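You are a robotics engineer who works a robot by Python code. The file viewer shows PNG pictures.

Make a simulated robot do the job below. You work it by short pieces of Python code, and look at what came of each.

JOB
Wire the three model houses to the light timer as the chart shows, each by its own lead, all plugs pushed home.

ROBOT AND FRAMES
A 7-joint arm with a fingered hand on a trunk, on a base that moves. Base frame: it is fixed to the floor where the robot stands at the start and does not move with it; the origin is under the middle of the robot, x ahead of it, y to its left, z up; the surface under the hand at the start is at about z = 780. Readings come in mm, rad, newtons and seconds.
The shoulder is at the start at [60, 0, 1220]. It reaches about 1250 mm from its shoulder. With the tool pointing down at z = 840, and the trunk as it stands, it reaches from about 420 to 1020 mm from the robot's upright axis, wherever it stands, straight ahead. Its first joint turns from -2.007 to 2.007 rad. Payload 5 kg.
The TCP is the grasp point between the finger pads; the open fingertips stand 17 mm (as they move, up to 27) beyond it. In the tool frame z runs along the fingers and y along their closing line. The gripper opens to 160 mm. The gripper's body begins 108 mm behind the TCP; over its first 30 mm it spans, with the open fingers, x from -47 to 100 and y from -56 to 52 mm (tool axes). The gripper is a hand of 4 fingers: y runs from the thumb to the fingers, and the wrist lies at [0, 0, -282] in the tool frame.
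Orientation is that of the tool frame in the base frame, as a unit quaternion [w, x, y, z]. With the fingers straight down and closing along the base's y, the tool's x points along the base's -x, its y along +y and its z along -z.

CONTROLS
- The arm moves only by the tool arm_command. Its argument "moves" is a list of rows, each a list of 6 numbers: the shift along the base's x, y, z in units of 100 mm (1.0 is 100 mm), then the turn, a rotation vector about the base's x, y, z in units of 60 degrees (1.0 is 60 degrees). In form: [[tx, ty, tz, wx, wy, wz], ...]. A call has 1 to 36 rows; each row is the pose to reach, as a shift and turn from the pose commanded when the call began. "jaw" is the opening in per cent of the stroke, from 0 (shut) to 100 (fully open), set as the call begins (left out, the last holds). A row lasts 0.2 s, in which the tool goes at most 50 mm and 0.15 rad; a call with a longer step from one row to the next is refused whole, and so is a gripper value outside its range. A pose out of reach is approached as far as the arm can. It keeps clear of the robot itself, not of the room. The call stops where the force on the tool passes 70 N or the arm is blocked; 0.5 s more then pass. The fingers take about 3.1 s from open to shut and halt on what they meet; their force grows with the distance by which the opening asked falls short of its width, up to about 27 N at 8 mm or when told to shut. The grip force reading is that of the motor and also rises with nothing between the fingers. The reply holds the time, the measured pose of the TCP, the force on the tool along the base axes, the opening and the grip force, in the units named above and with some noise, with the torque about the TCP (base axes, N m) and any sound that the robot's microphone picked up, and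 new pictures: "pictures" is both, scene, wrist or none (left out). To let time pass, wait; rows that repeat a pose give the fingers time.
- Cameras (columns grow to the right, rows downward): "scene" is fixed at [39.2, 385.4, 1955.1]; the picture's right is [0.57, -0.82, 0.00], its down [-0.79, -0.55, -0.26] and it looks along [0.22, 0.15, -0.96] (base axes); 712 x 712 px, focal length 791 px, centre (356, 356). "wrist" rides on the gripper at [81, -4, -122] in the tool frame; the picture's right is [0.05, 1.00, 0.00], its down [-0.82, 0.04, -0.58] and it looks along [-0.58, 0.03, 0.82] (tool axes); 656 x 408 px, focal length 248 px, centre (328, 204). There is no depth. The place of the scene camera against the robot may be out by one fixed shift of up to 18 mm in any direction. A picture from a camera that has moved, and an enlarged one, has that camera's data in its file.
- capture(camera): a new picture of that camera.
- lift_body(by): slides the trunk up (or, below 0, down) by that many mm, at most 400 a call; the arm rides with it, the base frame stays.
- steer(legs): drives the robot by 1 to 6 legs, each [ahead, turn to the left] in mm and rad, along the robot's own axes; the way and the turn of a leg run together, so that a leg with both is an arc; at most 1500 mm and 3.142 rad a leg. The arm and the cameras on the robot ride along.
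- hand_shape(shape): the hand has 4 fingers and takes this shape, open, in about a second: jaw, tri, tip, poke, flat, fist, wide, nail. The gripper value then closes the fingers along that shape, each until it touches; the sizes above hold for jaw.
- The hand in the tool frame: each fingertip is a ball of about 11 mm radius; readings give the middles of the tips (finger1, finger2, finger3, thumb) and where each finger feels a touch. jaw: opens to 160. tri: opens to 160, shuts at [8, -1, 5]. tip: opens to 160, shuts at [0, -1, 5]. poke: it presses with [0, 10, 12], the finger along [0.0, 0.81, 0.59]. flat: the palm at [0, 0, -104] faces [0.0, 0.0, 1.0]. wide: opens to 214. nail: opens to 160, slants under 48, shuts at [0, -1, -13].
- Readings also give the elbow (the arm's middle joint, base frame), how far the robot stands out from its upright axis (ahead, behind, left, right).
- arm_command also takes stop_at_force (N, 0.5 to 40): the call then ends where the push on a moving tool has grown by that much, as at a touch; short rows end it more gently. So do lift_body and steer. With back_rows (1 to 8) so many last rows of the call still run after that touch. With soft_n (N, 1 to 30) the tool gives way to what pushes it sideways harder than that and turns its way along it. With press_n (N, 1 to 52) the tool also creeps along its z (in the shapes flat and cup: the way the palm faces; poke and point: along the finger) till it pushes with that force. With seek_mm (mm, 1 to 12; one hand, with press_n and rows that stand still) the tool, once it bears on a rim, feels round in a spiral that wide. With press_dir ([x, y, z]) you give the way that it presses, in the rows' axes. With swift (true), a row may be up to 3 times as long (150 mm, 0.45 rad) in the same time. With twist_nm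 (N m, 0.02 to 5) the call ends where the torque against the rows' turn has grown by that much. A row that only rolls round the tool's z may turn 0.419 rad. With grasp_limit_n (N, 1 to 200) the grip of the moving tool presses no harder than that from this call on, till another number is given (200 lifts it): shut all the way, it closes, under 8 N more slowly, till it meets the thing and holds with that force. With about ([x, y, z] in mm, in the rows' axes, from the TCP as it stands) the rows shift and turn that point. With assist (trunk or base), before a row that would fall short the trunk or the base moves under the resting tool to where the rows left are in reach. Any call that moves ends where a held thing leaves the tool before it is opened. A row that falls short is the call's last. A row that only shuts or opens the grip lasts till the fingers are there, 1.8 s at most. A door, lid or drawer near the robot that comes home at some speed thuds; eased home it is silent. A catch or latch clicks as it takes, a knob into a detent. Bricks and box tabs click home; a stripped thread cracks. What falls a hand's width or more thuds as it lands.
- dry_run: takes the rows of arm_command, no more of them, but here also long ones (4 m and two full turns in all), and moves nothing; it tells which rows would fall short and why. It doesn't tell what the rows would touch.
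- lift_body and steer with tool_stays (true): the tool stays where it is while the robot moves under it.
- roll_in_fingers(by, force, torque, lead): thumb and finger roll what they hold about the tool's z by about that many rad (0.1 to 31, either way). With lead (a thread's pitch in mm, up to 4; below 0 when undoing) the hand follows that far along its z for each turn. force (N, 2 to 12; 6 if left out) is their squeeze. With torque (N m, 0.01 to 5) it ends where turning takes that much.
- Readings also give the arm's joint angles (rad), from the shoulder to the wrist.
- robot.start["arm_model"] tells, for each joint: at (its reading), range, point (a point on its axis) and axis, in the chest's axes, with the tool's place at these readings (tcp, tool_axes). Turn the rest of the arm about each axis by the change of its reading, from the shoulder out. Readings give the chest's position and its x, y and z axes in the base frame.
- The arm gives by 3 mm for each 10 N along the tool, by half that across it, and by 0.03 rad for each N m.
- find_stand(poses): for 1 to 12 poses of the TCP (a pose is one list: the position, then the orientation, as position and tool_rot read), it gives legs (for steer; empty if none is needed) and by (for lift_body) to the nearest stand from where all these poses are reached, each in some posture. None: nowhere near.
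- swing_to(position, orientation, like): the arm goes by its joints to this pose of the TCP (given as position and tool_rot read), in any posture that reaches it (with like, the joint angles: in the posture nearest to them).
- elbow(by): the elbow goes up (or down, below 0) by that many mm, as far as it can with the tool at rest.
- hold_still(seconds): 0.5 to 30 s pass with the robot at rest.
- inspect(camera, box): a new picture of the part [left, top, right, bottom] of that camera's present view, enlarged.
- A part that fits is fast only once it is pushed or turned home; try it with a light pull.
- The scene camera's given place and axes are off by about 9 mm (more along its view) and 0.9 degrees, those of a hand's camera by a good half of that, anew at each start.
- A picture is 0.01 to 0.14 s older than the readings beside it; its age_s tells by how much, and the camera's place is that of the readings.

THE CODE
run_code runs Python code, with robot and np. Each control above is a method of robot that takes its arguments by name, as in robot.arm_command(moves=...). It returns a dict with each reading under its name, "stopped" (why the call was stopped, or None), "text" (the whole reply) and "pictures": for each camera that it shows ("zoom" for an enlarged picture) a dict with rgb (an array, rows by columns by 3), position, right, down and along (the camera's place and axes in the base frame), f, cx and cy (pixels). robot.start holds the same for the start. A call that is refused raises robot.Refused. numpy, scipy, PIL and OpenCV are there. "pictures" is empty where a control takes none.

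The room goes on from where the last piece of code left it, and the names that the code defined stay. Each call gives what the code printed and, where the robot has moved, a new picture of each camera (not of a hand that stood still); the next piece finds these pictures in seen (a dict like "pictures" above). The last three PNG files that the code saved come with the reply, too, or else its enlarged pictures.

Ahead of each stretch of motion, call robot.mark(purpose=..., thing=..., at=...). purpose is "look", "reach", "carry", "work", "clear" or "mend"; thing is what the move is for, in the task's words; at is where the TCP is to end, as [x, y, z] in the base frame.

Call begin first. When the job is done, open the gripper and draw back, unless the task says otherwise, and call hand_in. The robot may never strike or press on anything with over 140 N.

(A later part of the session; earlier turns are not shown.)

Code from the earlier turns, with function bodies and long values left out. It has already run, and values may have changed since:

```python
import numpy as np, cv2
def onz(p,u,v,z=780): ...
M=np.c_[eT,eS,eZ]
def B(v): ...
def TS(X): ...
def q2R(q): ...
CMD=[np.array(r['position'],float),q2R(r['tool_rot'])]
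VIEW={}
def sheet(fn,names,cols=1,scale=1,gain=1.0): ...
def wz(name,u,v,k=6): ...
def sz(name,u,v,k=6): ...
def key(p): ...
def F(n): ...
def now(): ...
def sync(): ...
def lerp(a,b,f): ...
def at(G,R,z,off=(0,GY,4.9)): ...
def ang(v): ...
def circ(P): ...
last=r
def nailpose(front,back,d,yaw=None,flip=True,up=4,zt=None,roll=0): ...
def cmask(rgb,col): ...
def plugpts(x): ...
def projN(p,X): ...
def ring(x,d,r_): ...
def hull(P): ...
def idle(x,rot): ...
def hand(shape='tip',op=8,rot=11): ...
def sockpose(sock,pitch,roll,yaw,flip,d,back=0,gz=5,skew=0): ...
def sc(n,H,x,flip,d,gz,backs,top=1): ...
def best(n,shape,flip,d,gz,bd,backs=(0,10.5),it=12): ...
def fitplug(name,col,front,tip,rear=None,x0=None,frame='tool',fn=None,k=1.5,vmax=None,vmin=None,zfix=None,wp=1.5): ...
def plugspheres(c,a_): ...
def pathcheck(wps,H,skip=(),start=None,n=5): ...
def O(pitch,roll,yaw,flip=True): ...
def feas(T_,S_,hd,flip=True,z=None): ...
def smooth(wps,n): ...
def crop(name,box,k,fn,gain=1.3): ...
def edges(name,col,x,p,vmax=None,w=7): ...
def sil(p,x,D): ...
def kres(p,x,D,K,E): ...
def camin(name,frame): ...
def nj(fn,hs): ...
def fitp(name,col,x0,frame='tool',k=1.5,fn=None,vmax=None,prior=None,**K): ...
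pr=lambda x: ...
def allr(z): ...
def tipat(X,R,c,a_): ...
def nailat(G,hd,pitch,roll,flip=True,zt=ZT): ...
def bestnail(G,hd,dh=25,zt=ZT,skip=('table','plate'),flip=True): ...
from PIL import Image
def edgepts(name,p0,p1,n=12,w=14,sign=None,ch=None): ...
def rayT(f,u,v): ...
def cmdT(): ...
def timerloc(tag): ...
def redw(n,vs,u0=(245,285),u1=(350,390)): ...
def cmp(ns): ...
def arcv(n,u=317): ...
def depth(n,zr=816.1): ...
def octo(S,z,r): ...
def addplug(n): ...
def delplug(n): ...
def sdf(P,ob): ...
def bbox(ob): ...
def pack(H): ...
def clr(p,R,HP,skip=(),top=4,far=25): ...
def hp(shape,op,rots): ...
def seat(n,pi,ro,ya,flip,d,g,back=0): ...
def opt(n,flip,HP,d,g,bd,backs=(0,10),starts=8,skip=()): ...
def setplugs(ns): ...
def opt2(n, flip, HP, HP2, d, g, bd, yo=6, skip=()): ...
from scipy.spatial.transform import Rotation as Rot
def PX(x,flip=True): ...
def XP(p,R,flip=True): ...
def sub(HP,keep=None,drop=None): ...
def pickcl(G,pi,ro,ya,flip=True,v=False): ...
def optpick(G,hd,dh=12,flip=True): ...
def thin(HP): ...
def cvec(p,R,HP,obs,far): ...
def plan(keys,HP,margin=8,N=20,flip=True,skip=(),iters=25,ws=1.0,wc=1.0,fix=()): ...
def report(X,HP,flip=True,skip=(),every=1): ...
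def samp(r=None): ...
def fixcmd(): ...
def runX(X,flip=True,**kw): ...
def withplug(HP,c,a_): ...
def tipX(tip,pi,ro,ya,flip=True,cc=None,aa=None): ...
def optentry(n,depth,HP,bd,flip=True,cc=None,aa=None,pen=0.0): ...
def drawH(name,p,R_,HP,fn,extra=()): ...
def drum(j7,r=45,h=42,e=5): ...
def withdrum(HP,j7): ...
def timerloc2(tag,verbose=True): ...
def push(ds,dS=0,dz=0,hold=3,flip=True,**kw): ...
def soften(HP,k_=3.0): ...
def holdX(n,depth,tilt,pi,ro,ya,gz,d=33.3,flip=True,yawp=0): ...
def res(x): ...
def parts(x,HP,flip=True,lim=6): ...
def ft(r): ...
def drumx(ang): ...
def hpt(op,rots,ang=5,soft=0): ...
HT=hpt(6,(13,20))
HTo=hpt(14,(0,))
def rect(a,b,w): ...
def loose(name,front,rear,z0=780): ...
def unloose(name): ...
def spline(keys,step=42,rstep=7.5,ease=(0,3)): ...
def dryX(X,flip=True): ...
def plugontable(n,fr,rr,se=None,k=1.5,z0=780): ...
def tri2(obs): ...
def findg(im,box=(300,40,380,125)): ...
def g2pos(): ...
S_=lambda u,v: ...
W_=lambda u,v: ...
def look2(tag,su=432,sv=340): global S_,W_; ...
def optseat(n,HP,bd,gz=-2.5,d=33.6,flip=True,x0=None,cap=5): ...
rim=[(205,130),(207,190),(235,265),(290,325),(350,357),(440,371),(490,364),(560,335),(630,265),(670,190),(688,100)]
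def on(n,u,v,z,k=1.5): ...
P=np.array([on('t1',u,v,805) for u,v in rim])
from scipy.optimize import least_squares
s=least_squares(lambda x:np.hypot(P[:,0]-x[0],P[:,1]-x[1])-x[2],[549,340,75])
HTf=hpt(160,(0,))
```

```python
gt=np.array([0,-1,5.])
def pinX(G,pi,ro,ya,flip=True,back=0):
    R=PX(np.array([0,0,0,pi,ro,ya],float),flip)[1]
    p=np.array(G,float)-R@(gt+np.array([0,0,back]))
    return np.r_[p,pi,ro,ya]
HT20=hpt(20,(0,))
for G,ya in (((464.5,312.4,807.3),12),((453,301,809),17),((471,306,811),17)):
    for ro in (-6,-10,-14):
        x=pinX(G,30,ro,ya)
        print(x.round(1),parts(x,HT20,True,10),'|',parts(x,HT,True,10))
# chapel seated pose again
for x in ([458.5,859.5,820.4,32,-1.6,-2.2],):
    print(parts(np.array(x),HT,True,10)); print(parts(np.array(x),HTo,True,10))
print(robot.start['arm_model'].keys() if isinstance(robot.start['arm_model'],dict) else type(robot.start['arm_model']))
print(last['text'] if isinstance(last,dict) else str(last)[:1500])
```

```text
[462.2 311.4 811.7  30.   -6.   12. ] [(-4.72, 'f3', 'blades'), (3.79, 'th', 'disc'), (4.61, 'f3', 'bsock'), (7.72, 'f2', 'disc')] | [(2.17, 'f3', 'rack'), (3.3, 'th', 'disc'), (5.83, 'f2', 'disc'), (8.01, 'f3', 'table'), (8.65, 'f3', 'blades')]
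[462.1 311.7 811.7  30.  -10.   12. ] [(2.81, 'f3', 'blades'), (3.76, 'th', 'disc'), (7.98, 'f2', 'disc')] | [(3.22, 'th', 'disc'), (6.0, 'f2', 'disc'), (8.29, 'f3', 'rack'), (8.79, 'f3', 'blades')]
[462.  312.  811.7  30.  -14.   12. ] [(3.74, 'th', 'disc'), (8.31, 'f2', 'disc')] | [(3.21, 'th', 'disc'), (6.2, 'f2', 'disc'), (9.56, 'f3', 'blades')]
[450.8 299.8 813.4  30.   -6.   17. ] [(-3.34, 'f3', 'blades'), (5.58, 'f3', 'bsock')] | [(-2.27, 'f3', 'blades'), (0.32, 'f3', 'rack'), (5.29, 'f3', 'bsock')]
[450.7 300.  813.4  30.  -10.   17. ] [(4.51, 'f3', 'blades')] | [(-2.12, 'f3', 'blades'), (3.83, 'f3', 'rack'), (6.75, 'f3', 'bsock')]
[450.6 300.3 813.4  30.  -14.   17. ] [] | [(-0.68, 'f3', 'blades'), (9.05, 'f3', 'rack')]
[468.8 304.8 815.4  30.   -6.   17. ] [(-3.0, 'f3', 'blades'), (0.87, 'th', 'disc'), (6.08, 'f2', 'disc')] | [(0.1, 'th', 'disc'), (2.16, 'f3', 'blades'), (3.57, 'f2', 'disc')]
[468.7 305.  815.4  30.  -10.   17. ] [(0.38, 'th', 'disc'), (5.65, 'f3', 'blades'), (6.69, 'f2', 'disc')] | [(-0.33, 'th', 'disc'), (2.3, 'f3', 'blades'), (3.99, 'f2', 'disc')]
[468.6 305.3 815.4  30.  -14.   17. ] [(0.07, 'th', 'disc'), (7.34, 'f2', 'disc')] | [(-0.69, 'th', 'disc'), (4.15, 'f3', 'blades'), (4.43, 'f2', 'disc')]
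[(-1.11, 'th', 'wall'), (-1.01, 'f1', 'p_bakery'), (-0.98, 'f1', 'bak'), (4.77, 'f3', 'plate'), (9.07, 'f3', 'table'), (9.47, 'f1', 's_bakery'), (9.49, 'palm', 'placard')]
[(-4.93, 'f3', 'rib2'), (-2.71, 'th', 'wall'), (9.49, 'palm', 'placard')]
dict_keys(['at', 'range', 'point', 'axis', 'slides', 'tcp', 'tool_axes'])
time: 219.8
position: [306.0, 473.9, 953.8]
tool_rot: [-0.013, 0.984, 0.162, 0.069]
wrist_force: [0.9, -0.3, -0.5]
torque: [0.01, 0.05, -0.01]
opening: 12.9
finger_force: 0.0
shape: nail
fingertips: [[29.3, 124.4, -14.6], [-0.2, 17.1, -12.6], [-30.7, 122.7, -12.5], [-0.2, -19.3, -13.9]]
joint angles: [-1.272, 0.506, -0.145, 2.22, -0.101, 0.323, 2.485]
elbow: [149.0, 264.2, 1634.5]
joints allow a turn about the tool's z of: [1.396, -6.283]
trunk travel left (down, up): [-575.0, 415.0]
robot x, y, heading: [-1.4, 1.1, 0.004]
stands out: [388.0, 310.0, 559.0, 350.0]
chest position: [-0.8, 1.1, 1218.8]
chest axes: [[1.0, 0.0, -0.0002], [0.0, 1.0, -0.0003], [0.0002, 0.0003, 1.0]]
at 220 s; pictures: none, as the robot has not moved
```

```python
x0=XP(cmdT(),M.T@CMD[1])
G1=np.array([464.5,312.4,807.3])
xpre=pinX(G1,30,-16,12,back=26); xg=pinX(G1,30,-16,12)
print(xpre.round(1),xg.round(1))
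X1=spline([x0,[452,322,888,20,-9,6],xpre],step=11,ease=(2,3)); print(len(X1))
for i,x in enumerate(X1):
    op=max(20,160-52*0.2*(i-0.5))
    print(i,np.round(x,0),round(op),parts(np.array(x),hpt(min(op,160),(0,)),True,20))
for G,ya,ro in ((G1,12,-16),((453,301,809),17,-18)):
    x=pinX(G,30,ro,ya); print(x.round(1),parts(x,HT20,True,20),'|',parts(x,HT,True,20))
dryX(list(X1)+[xg])
dryX([np.array([455,400,900,0,0,0.]),np.array([450,600,870,0,0,0.]),np.array([450,851,870,0,-5,0.]),np.array([445,859.5,820.4,32,-1.6,-2.2]),np.array([468,859.5,820.4,32,-1.6,-2.2])])
```

```text
[448.  315.5 833.4  30.  -16.   12. ] [462.  312.1 811.7  30.  -16.   12. ]
14
0 [455. 334. 952.   9.  -0.  -2.] 165 [(9.34, 'palm', 'placard')]
1 [455. 333. 945.  10.  -1.  -1.] 155 [(7.5, 'palm', 'placard')]
2 [454. 331. 934.  12.  -3.   1.] 144 [(8.08, 'palm', 'placard')]
3 [454. 328. 923.  14.  -4.   2.] 134 [(7.76, 'palm', 'placard')]
4 [453. 326. 913.  15.  -6.   3.] 124 [(6.94, 'palm', 'placard')]
5 [453. 324. 902.  17.  -7.   4.] 113 [(7.41, 'palm', 'placard')]
6 [452. 323. 892.  19.  -8.   6.] 103 [(8.41, 'palm', 'placard')]
7 [452. 321. 881.  21. -10.   7.] 92 [(9.59, 'palm', 'placard')]
8 [451. 320. 871.  23. -11.   8.] 82 [(11.13, 'palm', 'placard')]
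9 [450. 318. 860.  25. -13.   9.] 72 [(13.07, 'palm', 'placard')]
10 [449. 317. 849.  27. -14.  10.] 61 [(15.41, 'palm', 'placard')]
11 [449. 316. 841.  29. -15.  11.] 51 [(17.39, 'palm', 'placard')]
12 [448. 316. 836.  30. -16.  12.] 40 [(18.79, 'palm', 'placard')]
13 [448. 315. 833.  30. -16.  12.] 30 [(19.53, 'palm', 'placard')]
[462.  312.1 811.7  30.  -16.   12. ] [(3.72, 'th', 'disc'), (8.49, 'f2', 'disc'), (10.4, 'th', 'table'), (15.3, 'f3', 'blades')] | [(3.2, 'th', 'disc'), (6.31, 'f2', 'disc'), (10.74, 'f3', 'blades'), (12.33, 'th', 'table'), (17.76, 'f3', 'rack'), (19.13, 'f2', 'table')]
[450.5 300.6 813.4  30.  -18.   17. ] [(11.36, 'th', 'table'), (18.42, 'th', 'disc')] | [(4.44, 'f3', 'blades'), (13.52, 'th', 'table'), (14.93, 'f3', 'rack'), (16.68, 'f3', 'bsock'), (17.49, 'th', 'disc')]
would fall short: row 9, 10, 11, 12, 13, 14, 15 (row 9: the arm would meet the robot's body; short by 8.0 mm and 0.035 rad; another posture of the arm reaches the last pose; with assist the robot looks for a place from which the rows are in reach)
fingertips at the last pose, as now bent (base frame): [[397.0, 371.0, 871.0], [323.0, 440.0, 825.0], [358.0, 338.0, 839.0], [303.0, 470.0, 816.0]]
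would fall short: row 3, 4, 5 (row 3: the arm is stretched; short by 16.0 mm and 0.0 rad; another posture of the arm reaches the last pose; with assist the robot looks for a place from which the rows are in reach)
fingertips at the last pose, as now bent (base frame): [[189.0, 858.0, 851.0], [132.0, 951.0, 830.0], [141.0, 843.0, 817.0], [119.0, 986.0, 830.0]]
at 220 s; pictures: scene, wrist
```

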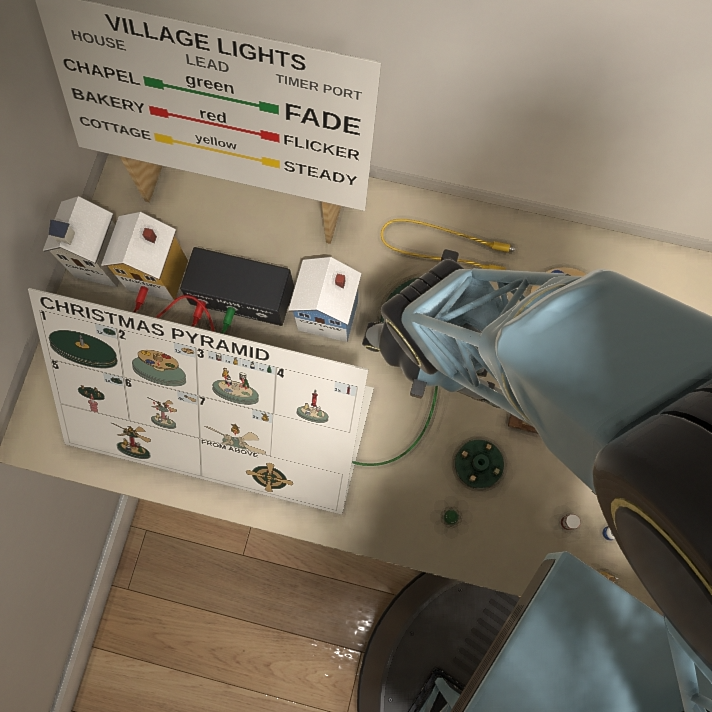

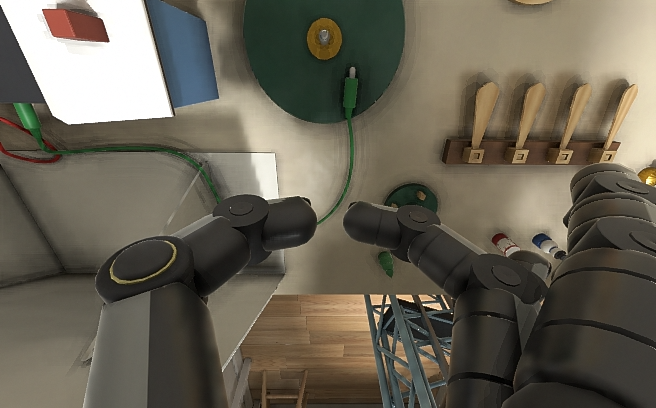

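```python
am=robot.start['arm_model']
for k in am: print(k,np.round(np.array(am[k],float),3).tolist())
def pose(x,flip=True):
    p,R=PX(np.array(x,float),flip)
    q=Rot.from_matrix(M@R).as_quat()
    return [float(v) for v in B(*p)]+[float(q[3]),float(q[0]),float(q[1]),float(q[2])]
import inspect as _i
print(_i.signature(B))
try:
    print(pose(xg))
except Exception as e:
    print(e)
    def pose(x,flip=True):
        p,R=PX(np.array(x,float),flip)
        q=Rot.from_matrix(M@R).as_quat()
        return [float(v) for v in B(p)]+[float(q[3]),float(q[0]),float(q[1]),float(q[2])]
    print(pose(xg))
pin=[pose(xpre),pose(xg),pose(pinX((453,301,809),30,-18,17)),pose(pinX((471,306,811),30,-10,17))]
ch=[pose([450,851,870,0,-5,0]),pose([445,859.5,820.4,32,-1.6,-2.2]),pose([468,859.5,820.4,32,-1.6,-2.2])]
for nm,ps in (('pin',pin),('chapel',ch),('both',pin+ch)):
    r=robot.find_stand(poses=ps); print(nm,r['text'] if isinstance(r,dict) else r)
```

```text
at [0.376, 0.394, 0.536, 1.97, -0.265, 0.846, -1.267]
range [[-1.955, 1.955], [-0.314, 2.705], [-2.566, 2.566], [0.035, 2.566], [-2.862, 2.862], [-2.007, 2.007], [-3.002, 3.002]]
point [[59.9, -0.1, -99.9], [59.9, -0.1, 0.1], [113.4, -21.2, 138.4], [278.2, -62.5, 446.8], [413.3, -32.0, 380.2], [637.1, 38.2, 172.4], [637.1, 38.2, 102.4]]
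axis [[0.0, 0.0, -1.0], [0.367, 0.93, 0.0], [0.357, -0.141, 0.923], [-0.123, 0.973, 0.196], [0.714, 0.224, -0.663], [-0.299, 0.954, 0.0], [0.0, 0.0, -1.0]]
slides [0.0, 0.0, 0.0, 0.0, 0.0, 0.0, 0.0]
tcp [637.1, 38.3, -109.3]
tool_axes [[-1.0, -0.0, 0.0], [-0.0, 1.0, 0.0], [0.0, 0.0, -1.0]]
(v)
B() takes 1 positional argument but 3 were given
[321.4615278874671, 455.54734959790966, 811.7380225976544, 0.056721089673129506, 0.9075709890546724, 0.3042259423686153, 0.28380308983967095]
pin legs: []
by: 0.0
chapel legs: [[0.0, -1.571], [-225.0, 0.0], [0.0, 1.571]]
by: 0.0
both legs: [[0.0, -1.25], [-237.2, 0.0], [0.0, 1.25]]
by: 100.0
at 220 s; pictures: scene, wrist
```

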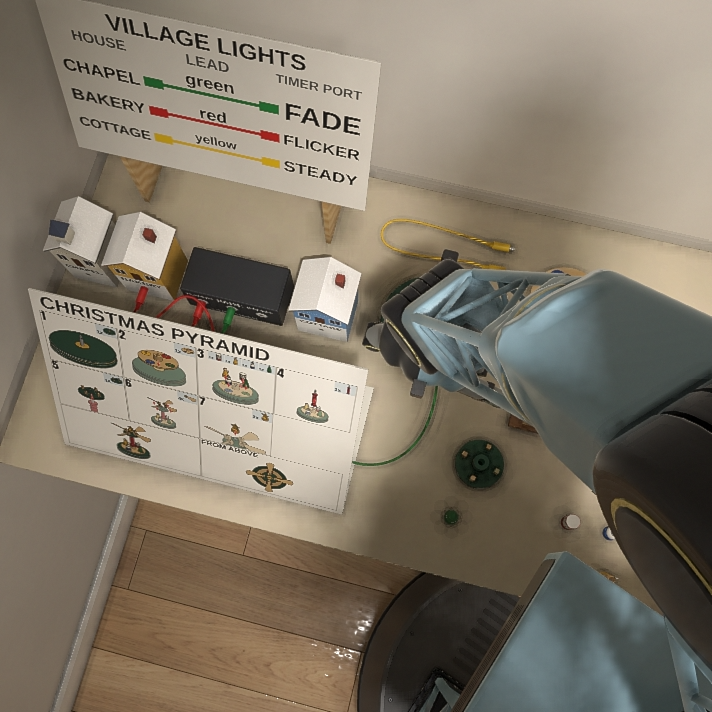

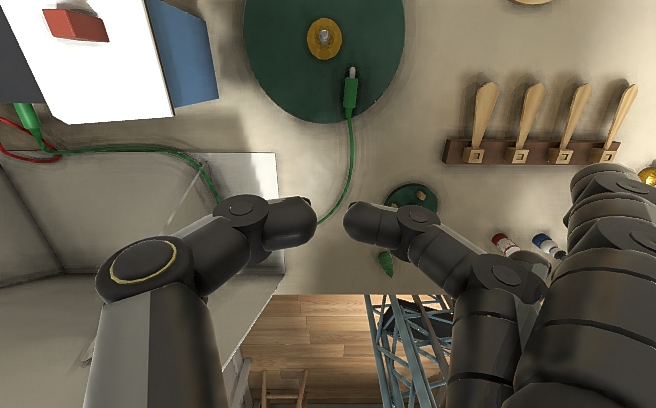

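```python
AT=np.array(am['at']);RG=np.array(am['range']);PT=np.array(am['point'],float);AX=np.array(am['axis'],float);AX/=np.linalg.norm(AX,axis=1)[:,None]
TC=np.array(am['tcp'],float);TA=np.array(am['tool_axes'],float).T
def FK(q,ch=(-0.8,1.1,1218.8),hd=0.0):
    R=np.eye(3);t=np.zeros(3);pts=[];axs=[]
    for i in range(7):
        pts.append(R@PT[i]+t);axs.append(R@AX[i])
        Ri=Rot.from_rotvec(AX[i]*(q[i]-AT[i])).as_matrix()
        t=t+R@(PT[i]-Ri@PT[i]);R=R@Ri
    Rh=Rot.from_rotvec([0,0,hd]).as_matrix();ch=np.array(ch)
    return Rh@(R@TC+t)+ch,Rh@R@TA,np.array(pts)@Rh.T+ch,np.array(axs)@Rh.T
qn=np.array([-1.272,0.506,-0.145,2.22,-0.101,0.323,2.485])
p,R,pts,axs=FK(qn);print(p.round(1),pts.round(0),XP(TS(p),M.T@R))
def IK(x,q0,j3=None,flip=True,ch=(-0.8,1.1,1218.8),hd=0.0,lim=False):
    pT,RT=PX(np.array(x,float),flip);pb=B(pT);Rb=M@RT
    def f(q):
        p,R,_,_=FK(q,ch,hd)
        return np.r_[p-pb,300*Rot.from_matrix(R@Rb.T).as_rotvec(),(100*(q[2]-j3) if j3 is not None else 0),0.01*(q-q0)]
    s=least_squares(f,np.clip(q0,RG[:,0]+1e-3,RG[:,1]-1e-3) if lim else q0,bounds=(RG[:,0],RG[:,1]) if lim else (-np.inf,np.inf))
    return s.x,np.linalg.norm(s.fun[:6])
for dz in (0,-150,-300):
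    ch_=(-0.8,1.1,1218.8+dz)
    print('trunk',dz)
    for j3 in (-1.2,-0.8,-0.4,0,0.4,0.8,1.2):
        q=qn.copy()
        for k in np.linspace(0,1,4): q,e=IK(x0,q,qn[2]+(j3-qn[2])*k,ch=ch_)
        for x in list(X1[1::2])+[xg]: q,e=IK(x,q,j3,ch=ch_)
        print(j3,q.round(2),round(e,1),TS(FK(q,ch_)[2][3]).round(0))
```

```text
[304.4 474.9 953.8] [[  59.    1. 1119.]
 [  59.    1. 1219.]
 [  80.   70. 1350.]
 [ 147.  266. 1635.]
 [ 196.  353. 1518.]
 [ 267.  462. 1233.]
 [ 276.  465. 1163.]] [452.91 336.23 953.83   8.14   0.12  -1.92]
trunk 0
-1.2 [-2.39  1.66 -1.2   2.28  1.94  0.77  0.96] 0.0 [-129.  442. 1158.]
-0.8 [-2.07  1.15 -0.8   2.28  2.45  0.2   0.14] 0.0 [  24.  448. 1396.]
-0.4 [-1.7   0.93 -0.4   2.28 -2.14  0.3   4.55] 0.0 [ 169.  389. 1485.]
0 [-1.33  0.87 -0.    2.28 -1.95  0.59  4.21] 0.0 [ 288.  317. 1508.]
0.4 [-0.95  0.93  0.4   2.28 -1.94  0.89  4.03] 0.0 [ 398.  231. 1485.]
0.8 [-0.59  1.15  0.8   2.28 -2.01  1.26  3.85] 0.0 [ 504.  116. 1396.]
1.2 [-0.26  1.66  1.2   2.28 -2.25  1.82  3.51] 0.0 [ 553.  -29. 1158.]
trunk -150
-1.2 [-2.31  1.04 -1.2   2.36  1.44  0.37  1.01] 0.0 [ -69.  403. 1306.]
-0.8 [-2.02  0.7  -0.8   2.36 -0.85  0.11  3.17] 0.0 [  56.  325. 1432.]
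-0.4 [-1.68  0.56 -0.4   2.36 -1.42  0.35  3.66] 0.0 [ 146.  265. 1471.]
0 [-1.33  0.52 -0.    2.36 -1.52  0.54  3.7 ] 0.0 [ 218.  216. 1480.]
0.4 [-0.97  0.56  0.4   2.36 -1.59  0.74  3.71] 0.0 [ 291.  165. 1471.]
0.8 [-0.63  0.7   0.8   2.36 -1.66  1.    3.69] 0.0 [ 378.  102. 1432.]
1.2 [-0.35  1.04  1.2   2.36 -1.78  1.43  3.62] 0.0 [ 496.   14. 1306.]
trunk -300
-1.2 [-2.35  0.47 -1.2   2.32 -0.24  0.38  2.39] 0.0 [  -6.  216. 1357.]
-0.8 [-2.05  0.29 -0.8   2.32 -0.75  0.49  2.86] 0.0 [  67.  154. 1389.]
-0.4 [-1.69  0.23 -0.4   2.32 -0.92  0.58  3.02] 0.0 [ 108.  123. 1396.]
0 [-1.33  0.21 -0.    2.32 -1.02  0.65  3.1 ] 0.0 [ 139.  101. 1398.]
0.4 [-0.96  0.23  0.4   2.32 -1.1   0.73  3.17] 0.0 [ 171.   80. 1396.]
0.8 [-0.61  0.29  0.8   2.32 -1.19  0.83  3.24] 0.0 [ 215.   52. 1389.]
1.2 [-0.3   0.47  1.2   2.32 -1.32  1.05  3.32] 0.0 [ 298.    6. 1357.]
at 220 s; pictures: none, as the robot has not moved
```

```python
CH=[[455,400,900,0,0,0],[450,600,870,0,0,0],[450,770,870,0,0,0],[450,851,870,0,-5,0],[448,856,850,15,-3,-1],[445,859.5,820.4,32,-1.6,-2.2],[468,859.5,820.4,32,-1.6,-2.2]]
for dz,hd,sh in ((0,0,(0,0)),(-150,0,(0,0)),(-100,0.8,(0,0)),(-100,0,(-20,60))):
    ch_=(-0.8+sh[0],1.1+sh[1],1218.8+dz)
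    print('trunk',dz,hd,sh)
    q=qn.copy(); q[0]+=hd
    for x in CH:
        q,e=IK(x,q,0.0,ch=ch_,hd=hd,lim=True); print(x,q.round(2),round(e,1),TS(FK(q,ch_,hd)[2][3]).round(0))
import dis
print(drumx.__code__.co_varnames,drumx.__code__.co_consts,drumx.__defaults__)
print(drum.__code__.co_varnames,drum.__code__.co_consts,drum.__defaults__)
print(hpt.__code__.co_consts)
print(np.unique(HT[2]) if len(HT)>2 else len(HT))
for nm in np.unique(HT[2]):
    m=HT[2]==nm; print(nm,m.sum(),HT[0][m].min(0).round(0),HT[0][m].max(0).round(0),np.unique(HT[1][m].round(1))[:6])
```

```text
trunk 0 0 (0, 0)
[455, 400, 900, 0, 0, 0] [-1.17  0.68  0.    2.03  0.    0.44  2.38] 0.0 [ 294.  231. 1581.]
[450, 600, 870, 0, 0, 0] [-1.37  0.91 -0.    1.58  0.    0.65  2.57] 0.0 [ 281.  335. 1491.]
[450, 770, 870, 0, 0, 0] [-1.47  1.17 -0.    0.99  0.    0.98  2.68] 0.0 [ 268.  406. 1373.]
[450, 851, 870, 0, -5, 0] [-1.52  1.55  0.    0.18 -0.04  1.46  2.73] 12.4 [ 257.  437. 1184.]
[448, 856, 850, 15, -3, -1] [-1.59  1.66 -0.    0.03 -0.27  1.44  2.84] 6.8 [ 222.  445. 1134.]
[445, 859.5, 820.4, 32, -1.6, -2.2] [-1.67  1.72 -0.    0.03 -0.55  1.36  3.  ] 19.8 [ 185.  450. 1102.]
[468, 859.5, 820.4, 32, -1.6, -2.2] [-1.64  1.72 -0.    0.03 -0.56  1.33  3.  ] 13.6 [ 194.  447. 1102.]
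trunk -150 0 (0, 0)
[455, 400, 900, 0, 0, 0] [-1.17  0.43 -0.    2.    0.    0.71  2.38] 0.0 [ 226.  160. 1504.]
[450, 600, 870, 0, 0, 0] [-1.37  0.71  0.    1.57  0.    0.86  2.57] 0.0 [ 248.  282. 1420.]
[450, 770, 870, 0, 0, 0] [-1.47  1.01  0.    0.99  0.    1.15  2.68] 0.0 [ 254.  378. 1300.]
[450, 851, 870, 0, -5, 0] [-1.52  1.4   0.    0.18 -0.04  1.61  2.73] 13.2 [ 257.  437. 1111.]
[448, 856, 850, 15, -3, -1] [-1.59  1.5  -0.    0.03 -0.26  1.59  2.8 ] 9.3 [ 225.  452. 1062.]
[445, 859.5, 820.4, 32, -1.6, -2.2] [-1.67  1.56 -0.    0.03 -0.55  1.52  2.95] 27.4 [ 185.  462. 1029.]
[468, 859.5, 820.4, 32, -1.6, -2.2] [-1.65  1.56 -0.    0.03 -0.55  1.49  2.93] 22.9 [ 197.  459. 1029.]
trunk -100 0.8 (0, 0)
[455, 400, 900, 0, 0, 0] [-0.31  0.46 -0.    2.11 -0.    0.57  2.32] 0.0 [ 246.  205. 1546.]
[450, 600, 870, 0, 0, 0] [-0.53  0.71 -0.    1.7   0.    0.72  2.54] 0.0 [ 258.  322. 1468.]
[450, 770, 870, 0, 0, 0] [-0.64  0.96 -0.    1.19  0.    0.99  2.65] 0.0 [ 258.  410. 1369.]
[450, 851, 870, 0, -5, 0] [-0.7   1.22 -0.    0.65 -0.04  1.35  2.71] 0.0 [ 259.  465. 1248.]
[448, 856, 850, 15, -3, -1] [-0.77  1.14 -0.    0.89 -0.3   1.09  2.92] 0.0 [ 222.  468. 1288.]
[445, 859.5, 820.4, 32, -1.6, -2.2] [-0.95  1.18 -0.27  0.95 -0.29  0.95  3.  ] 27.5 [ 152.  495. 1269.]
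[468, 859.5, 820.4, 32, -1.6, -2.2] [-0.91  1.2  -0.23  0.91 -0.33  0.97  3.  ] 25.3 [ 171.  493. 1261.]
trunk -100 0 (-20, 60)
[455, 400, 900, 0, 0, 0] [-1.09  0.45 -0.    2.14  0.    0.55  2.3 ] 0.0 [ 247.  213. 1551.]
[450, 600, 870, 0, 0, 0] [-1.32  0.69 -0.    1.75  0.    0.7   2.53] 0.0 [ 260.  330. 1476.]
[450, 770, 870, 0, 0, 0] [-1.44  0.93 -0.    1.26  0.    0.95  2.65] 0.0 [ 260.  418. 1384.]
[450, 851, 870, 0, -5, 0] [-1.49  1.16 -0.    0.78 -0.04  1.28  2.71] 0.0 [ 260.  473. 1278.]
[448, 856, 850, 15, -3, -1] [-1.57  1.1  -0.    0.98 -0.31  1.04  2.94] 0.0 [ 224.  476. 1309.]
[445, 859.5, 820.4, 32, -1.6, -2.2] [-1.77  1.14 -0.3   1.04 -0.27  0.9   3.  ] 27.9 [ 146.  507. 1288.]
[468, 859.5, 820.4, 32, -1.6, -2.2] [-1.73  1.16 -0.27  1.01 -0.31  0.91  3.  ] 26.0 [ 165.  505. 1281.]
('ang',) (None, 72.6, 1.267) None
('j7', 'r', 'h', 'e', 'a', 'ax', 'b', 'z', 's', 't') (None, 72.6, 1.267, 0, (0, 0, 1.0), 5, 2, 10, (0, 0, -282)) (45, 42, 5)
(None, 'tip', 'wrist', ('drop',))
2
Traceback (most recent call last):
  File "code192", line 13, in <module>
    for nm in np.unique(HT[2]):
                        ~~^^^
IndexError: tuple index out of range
at 220 s; pictures: none, as the robot has not moved
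```

```python
print({k:v for k,v in robot.start.items() if k not in ('pictures','arm_model','text')})
print(robot.start['text'][:1200])
sz('b1',520,600,3); wz('b2',420,340,3)
sheet('a.png',['b1'],1,1.4,1.5); sheet('b.png',['b2'],1,1.6,1.5)
r=robot.capture(camera='scene'); ps=r['pictures']['scene']
for z in (100,200,300,400):
    print(z,[ (onz(ps,u,v,z)[:2].round(0).tolist(),round(np.linalg.norm(onz(ps,u,v,z)[:2]))) for u,v in ((432,575),(395,605),(370,645),(360,700))])
```

```text
{'stopped': None, 'time': 0.0, 'position': [637.8, 38.4, 1111.1], 'tool_rot': [-0.001, 0.001, 1.0, 0.001], 'wrist_force': [0.3, -0.1, 0.0], 'torque': [0.02, -0.02, 0.0], 'opening': 160.2, 'finger_force': 0.2, 'shape': 'jaw', 'fingertips': [[30.2, 89.8, 7.1], [0.5, 89.7, 7.5], [-30.6, 89.9, 7.5], [-0.4, -91.8, 4.4]], 'joint angles': [0.375, 0.394, 0.536, 1.97, -0.265, 0.846, -1.267], 'elbow': [278.4, -61.3, 1667.4], 'trunk travel left (down, up)': [-575.0, 415.0], 'robot x, y, heading': [-1.4, 1.1, 0.004], 'stands out': [701.0, 310.0, 376.0, 350.0], 'chest position': [0.1, 0.4, 1219.3], 'chest axes': [[1.0, 0.0, -0.0001], [0.0, 1.0, -0.0001], [0.0001, 0.0001, 1.0]]}
time: 0.0
position: [637.8, 38.4, 1111.1]
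tool_rot: [-0.001, 0.001, 1.0, 0.001]
wrist_force: [0.3, -0.1, 0.0]
torque: [0.02, -0.02, 0.0]
opening: 160.2
finger_force: 0.2
shape: jaw
fingertips: [[30.2, 89.8, 7.1], [0.5, 89.7, 7.5], [-30.6, 89.9, 7.5], [-0.4, -91.8, 4.4]]
joint angles: [0.375, 0.394, 0.536, 1.97, -0.265, 0.846, -1.267]
elbow: [278.4, -61.3, 1667.4]
trunk travel left (down, up): [-575.0, 415.0]
robot x, y, heading: [-1.4, 1.1, 0.004]
stands out: [701.0, 310.0, 376.0, 350.0]
chest position: [0.1, 0.4, 1219.3]
chest axes: [[1.0, 0.0, -0.0001], [0.0, 1.0, -0.0001], [0.0001, 0.0001, 1.0]]
100 [([131.0, 240.0], 273), ([30.0, 273.0], 274), ([-72.0, 271.0], 281), ([-177.0, 226.0], 287)]
200 [([126.0, 248.0], 278), ([30.0, 279.0], 281), ([-66.0, 277.0], 285), ([-166.0, 234.0], 287)]
300 [([121.0, 256.0], 283), ([31.0, 285.0], 287), ([-60.0, 284.0], 290), ([-154.0, 243.0], 288)]
400 [([116.0, 264.0], 288), ([31.0, 291.0], 293), ([-54.0, 290.0], 295), ([-142.0, 252.0], 289)]
at 220 s; pictures: a.png, b.png
```

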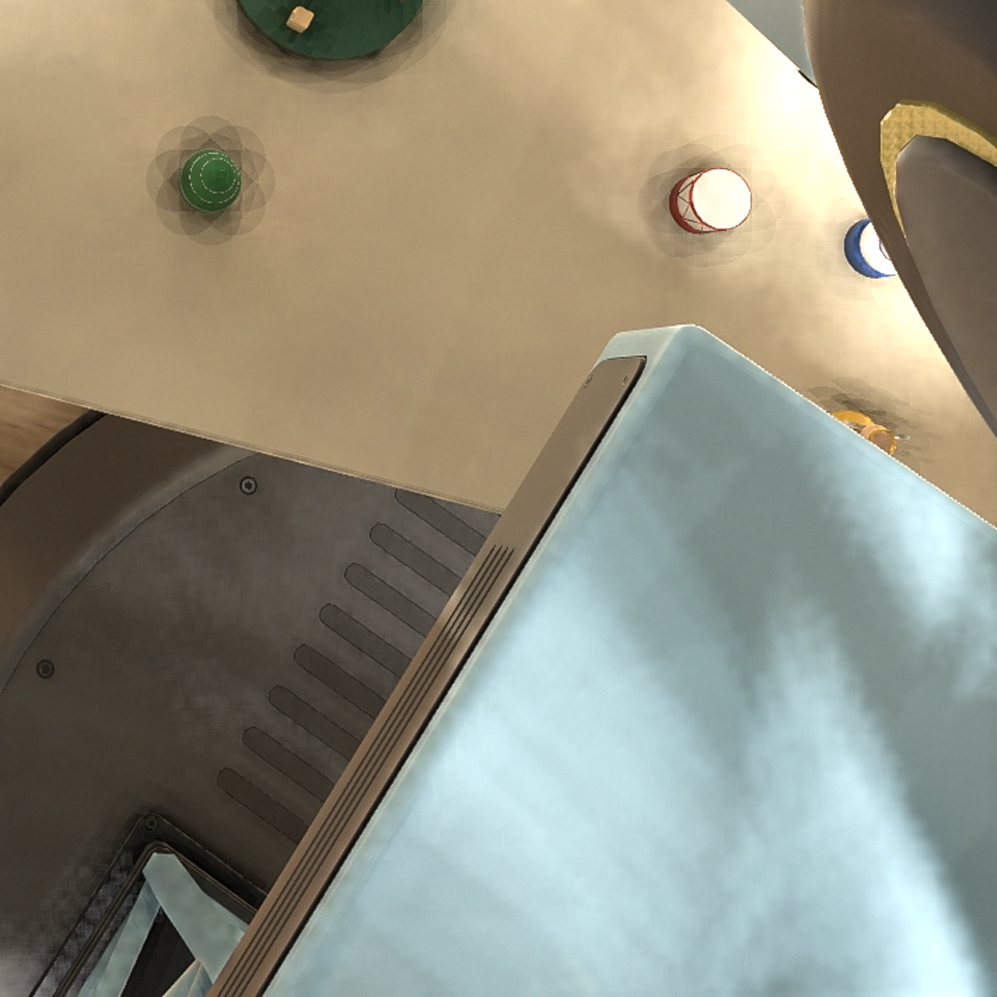

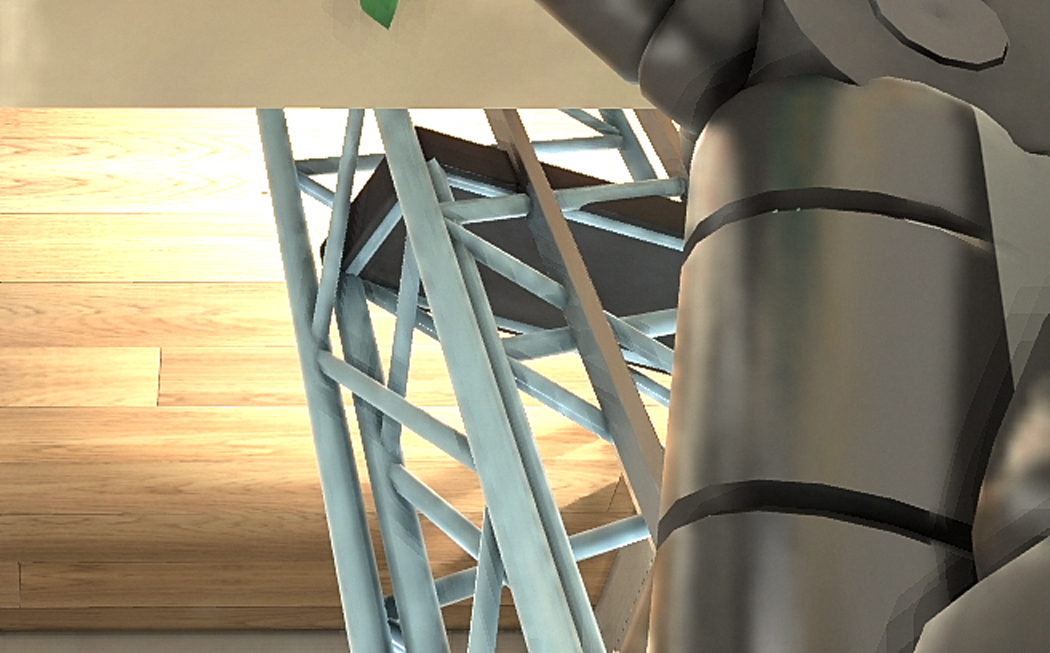

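```python
p0=robot.start['pictures']
Image.fromarray(p0['scene']['rgb']).resize((1068,1068),Image.LANCZOS).save('a.png')
Image.fromarray(p0['wrist']['rgb']).resize((1312,816),Image.LANCZOS).save('b.png')
for z in (1000,1100,1200,1300,1400,1500):
    print(z,[ onz(ps,u,v,z)[:2].round(0).tolist() for u,v in ((565,552),(548,554),(452,712),(640,600))])
```

```text
1000 [[197.0, 196.0], [183.0, 212.0], [-24.0, 212.0], [199.0, 98.0]]
1100 [[180.0, 216.0], [168.0, 230.0], [-18.0, 230.0], [183.0, 128.0]]
1200 [[164.0, 236.0], [153.0, 248.0], [-11.0, 248.0], [166.0, 158.0]]
1300 [[147.0, 256.0], [138.0, 266.0], [-4.0, 266.0], [149.0, 188.0]]
1400 [[131.0, 276.0], [123.0, 284.0], [2.0, 284.0], [132.0, 218.0]]
1500 [[114.0, 295.0], [108.0, 303.0], [9.0, 303.0], [116.0, 248.0]]
at 220 s; pictures: a.png, b.png
```

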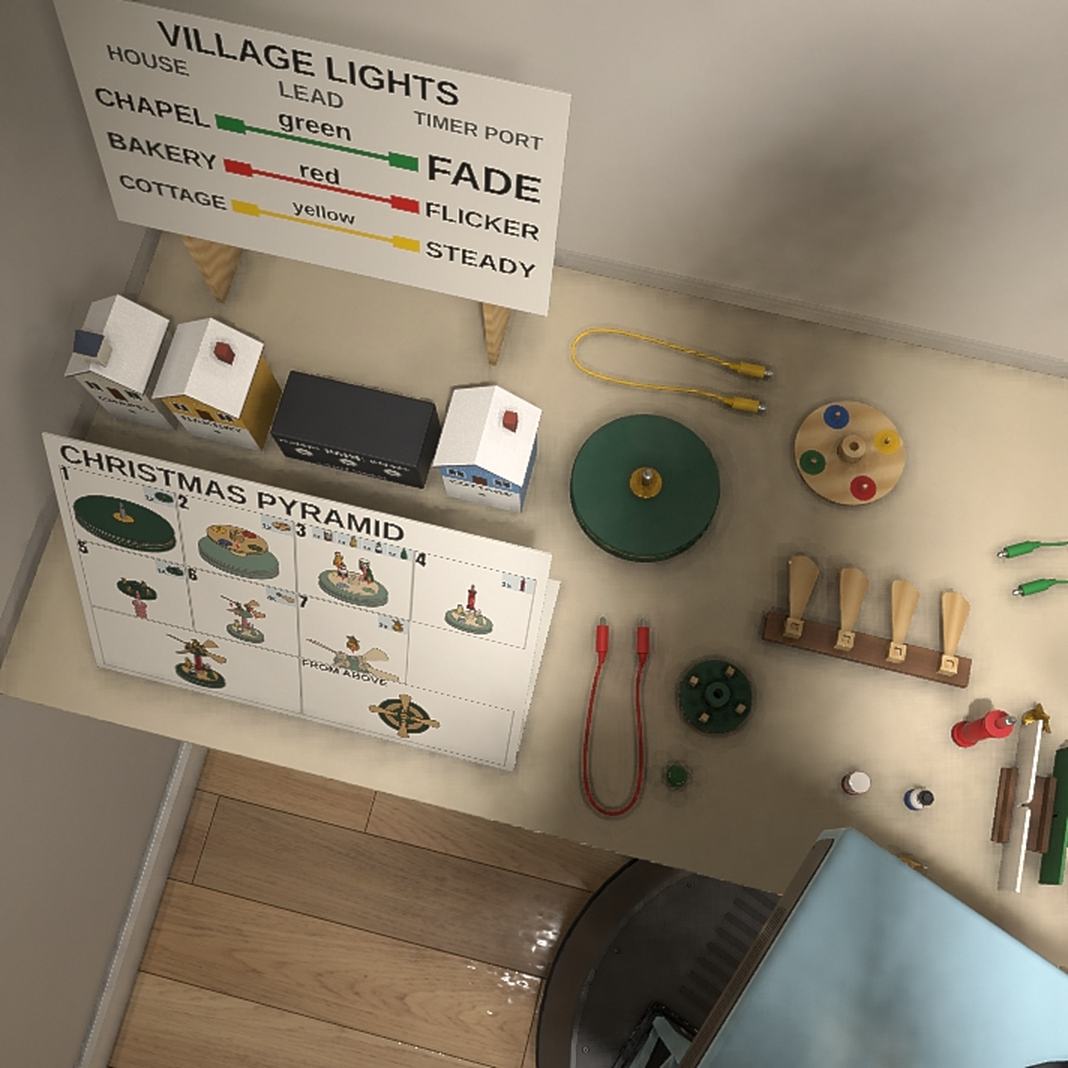

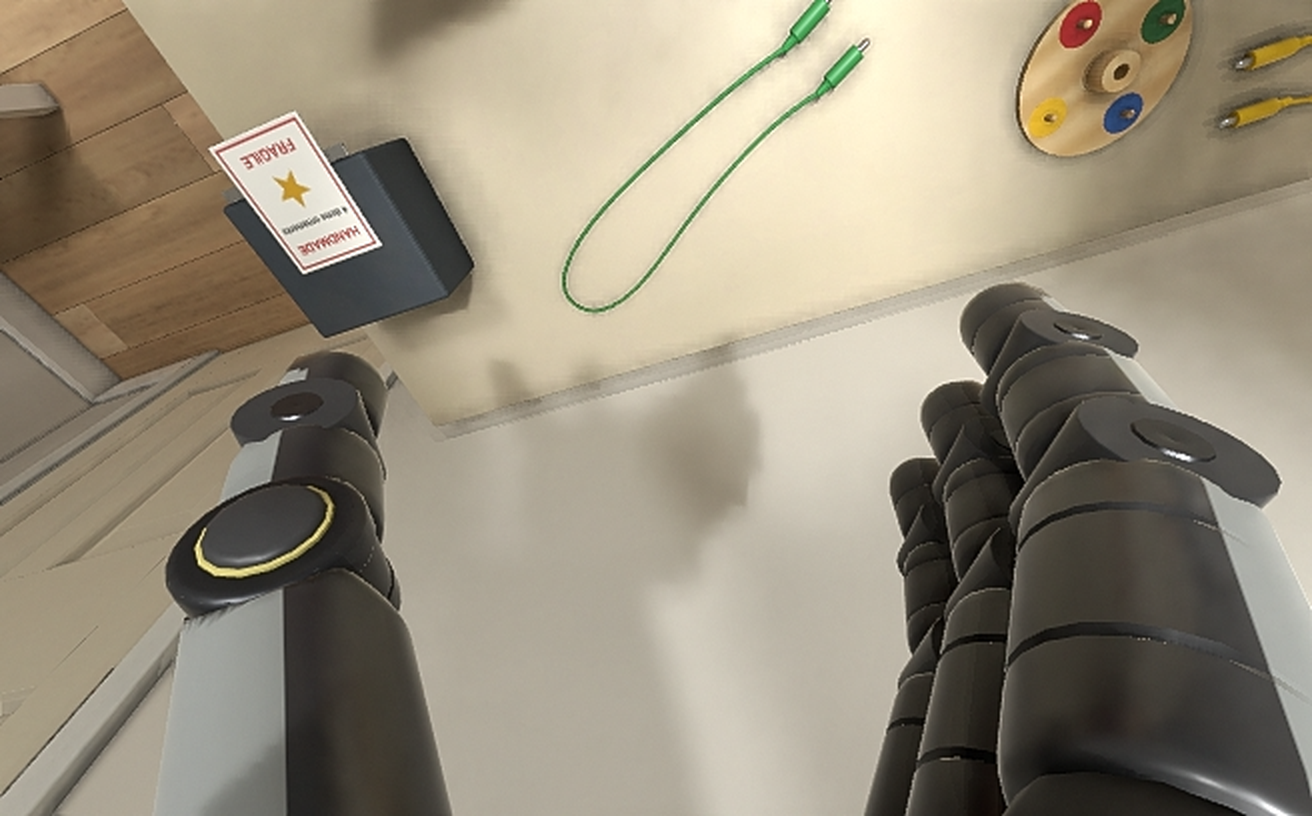

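```python
wz('u0',328,204,1); wz('u0z',324,60,4)
robot.mark(purpose='reach',thing='free plug of the green lead',at=[float(v) for v in B(xg[:3])])
r=robot.steer(legs=[[0,1.0]],tool_stays=True)
print(r['text'])
wz('u1',328,204,1); wz('u1z',324,60,4)
sheet('a.png',['u0','u1','u0z','u1z'],2,1,1.3)
```

```text
time: 229.1
position: [287.9, 485.0, 953.9]
tool_rot: [-0.011, 0.981, 0.18, 0.067]
wrist_force: [0.1, -0.2, 0.1]
torque: [0.01, 0.05, 0.0]
opening: 12.9
finger_force: 0.0
shape: nail
fingertips: [[29.3, 124.4, -14.6], [-0.2, 17.1, -12.6], [-30.7, 122.7, -12.5], [-0.2, -19.3, -13.9]]
joint angles: [-0.272, 0.485, -0.255, 2.293, 0.091, 0.278, 2.21]
elbow: [110.6, 310.3, 1643.5]
trunk travel left (down, up): [-576.0, 414.0]
robot x, y, heading: [-1.8, 1.3, 1.039]
stands out: [641.0, 310.0, 376.0, 350.0]
chest position: [-0.1, -0.7, 1220.7]
chest axes: [[0.5087, 0.8609, -0.0001], [-0.8609, 0.5087, 0.0], [0.0001, 0.0001, 1.0]]
at 229 s; pictures: scene, wrist, a.png
```

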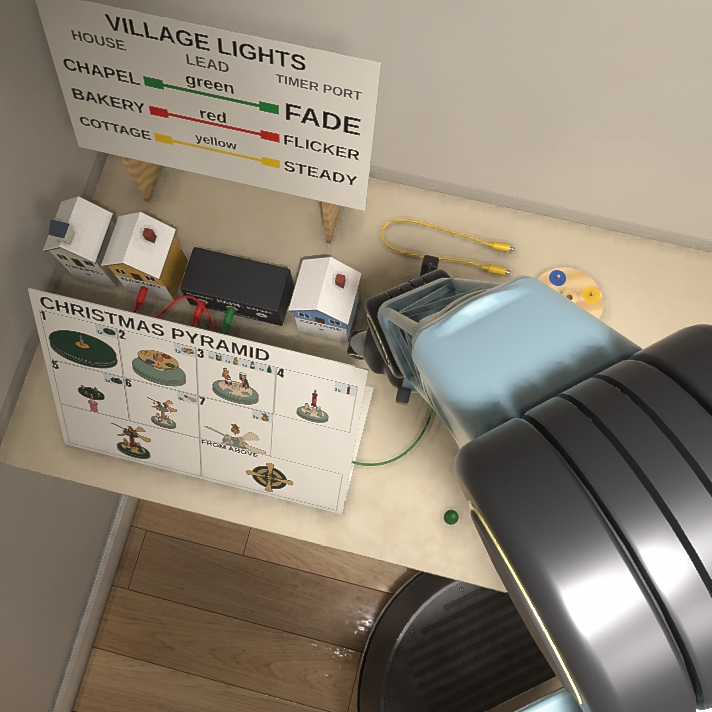

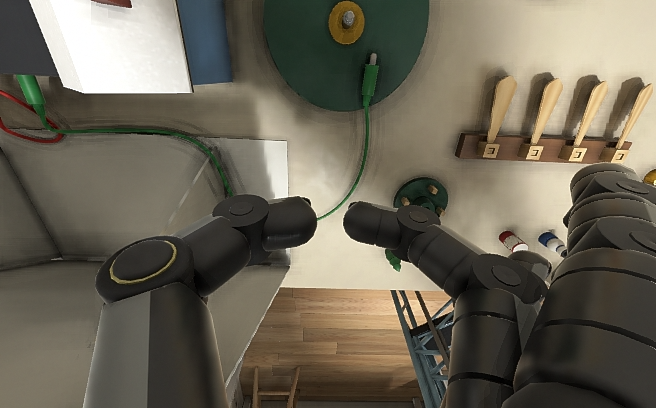

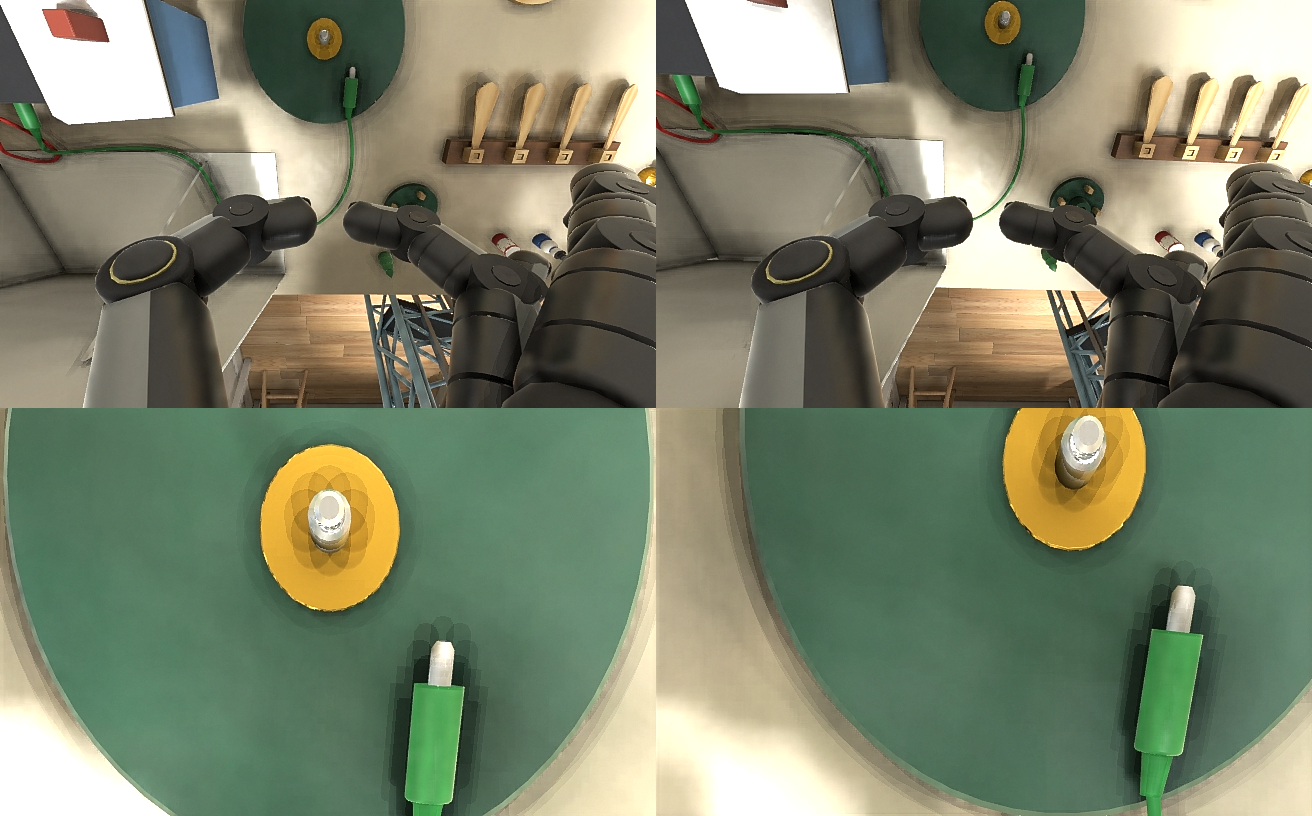

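```python
last=r
PS=[];QS=[]
for i in range(8):
    rr=robot.capture(camera='wrist')
    if i==0: print(rr.keys(), rr['pictures']['wrist'].keys())
    pw=rr['pictures']['wrist']; PS.append(pw['position'])
print(np.round(PS,1))
for i in range(4): print(now())
print(CMD)
xr=XP(TS(np.array(r['position'])),M.T@q2R(r['tool_rot'])); print(xr.round(2))
print(parts(xr,withdrum(hp('nail',13,(0,)),2.21),True,25))
sn=robot.capture(camera='scene')['pictures']['scene']['rgb']
import cv2
def shift(a,b,box):
    l,t,r_,b_=box
    A=a[t:b_,l:r_].mean(2).astype(np.float32);Bm=b[t:b_,l:r_].mean(2).astype(np.float32)
    return np.round(cv2.phaseCorrelate(A,Bm,cv2.createHanningWindow(A.shape[::-1],cv2.CV_32F))[0],2)
s0=robot.start['pictures']['scene']['rgb']
for nm,box in (('placard L',(30,290,160,420)),('placard R',(200,380,340,500)),('chart',(100,20,340,180))): print(nm,shift(s0,sn,box))
```

```text
dict_keys(['stopped', 'text', 'taken', 'pictures']) dict_keys(['position', 'right', 'down', 'along', 'f', 'cx', 'cy', 'age_s', 'rgb'])
[[ 345.2  513.1 1085.6]
 [ 345.2  513.1 1085.6]
 [ 345.2  513.1 1085.6]
 [ 345.2  513.1 1085.6]
 [ 345.2  513.1 1085.6]
 [ 345.2  513.1 1085.6]
 [ 345.2  513.1 1085.6]
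 [ 345.2  513.1 1085.6]]
(array([441.01, 352.79, 953.71]), array([[ 0.99,  0.  ,  0.14],
       [ 0.  , -1.  , -0.01],
       [ 0.14,  0.01, -0.99]]))
(array([441.01, 352.79, 953.71]), array([[ 0.99,  0.  ,  0.14],
       [ 0.  , -1.  , -0.01],
       [ 0.14,  0.01, -0.99]]))
(array([441.01, 352.79, 953.71]), array([[ 0.99,  0.  ,  0.14],
       [ 0.  , -1.  , -0.01],
       [ 0.14,  0.01, -0.99]]))
(array([441.01, 352.79, 953.71]), array([[ 0.99,  0.  ,  0.14],
       [ 0.  , -1.  , -0.01],
       [ 0.14,  0.01, -0.99]]))
[array([306.8 , 474.47, 955.  ]), array([[ 0.94,  0.32,  0.13],
       [ 0.32, -0.95,  0.04],
       [ 0.14,  0.  , -0.99]])]
[441.06 351.54 953.9    7.79  -0.15   0.03]
[(8.85, 'palm', 'placard'), (18.76, 'th', 'placard')]
placard L [0.5  0.49]
placard R [0.01 0.01]
chart [-0.01  0.  ]
at 229 s; pictures: none, as the robot has not moved
```

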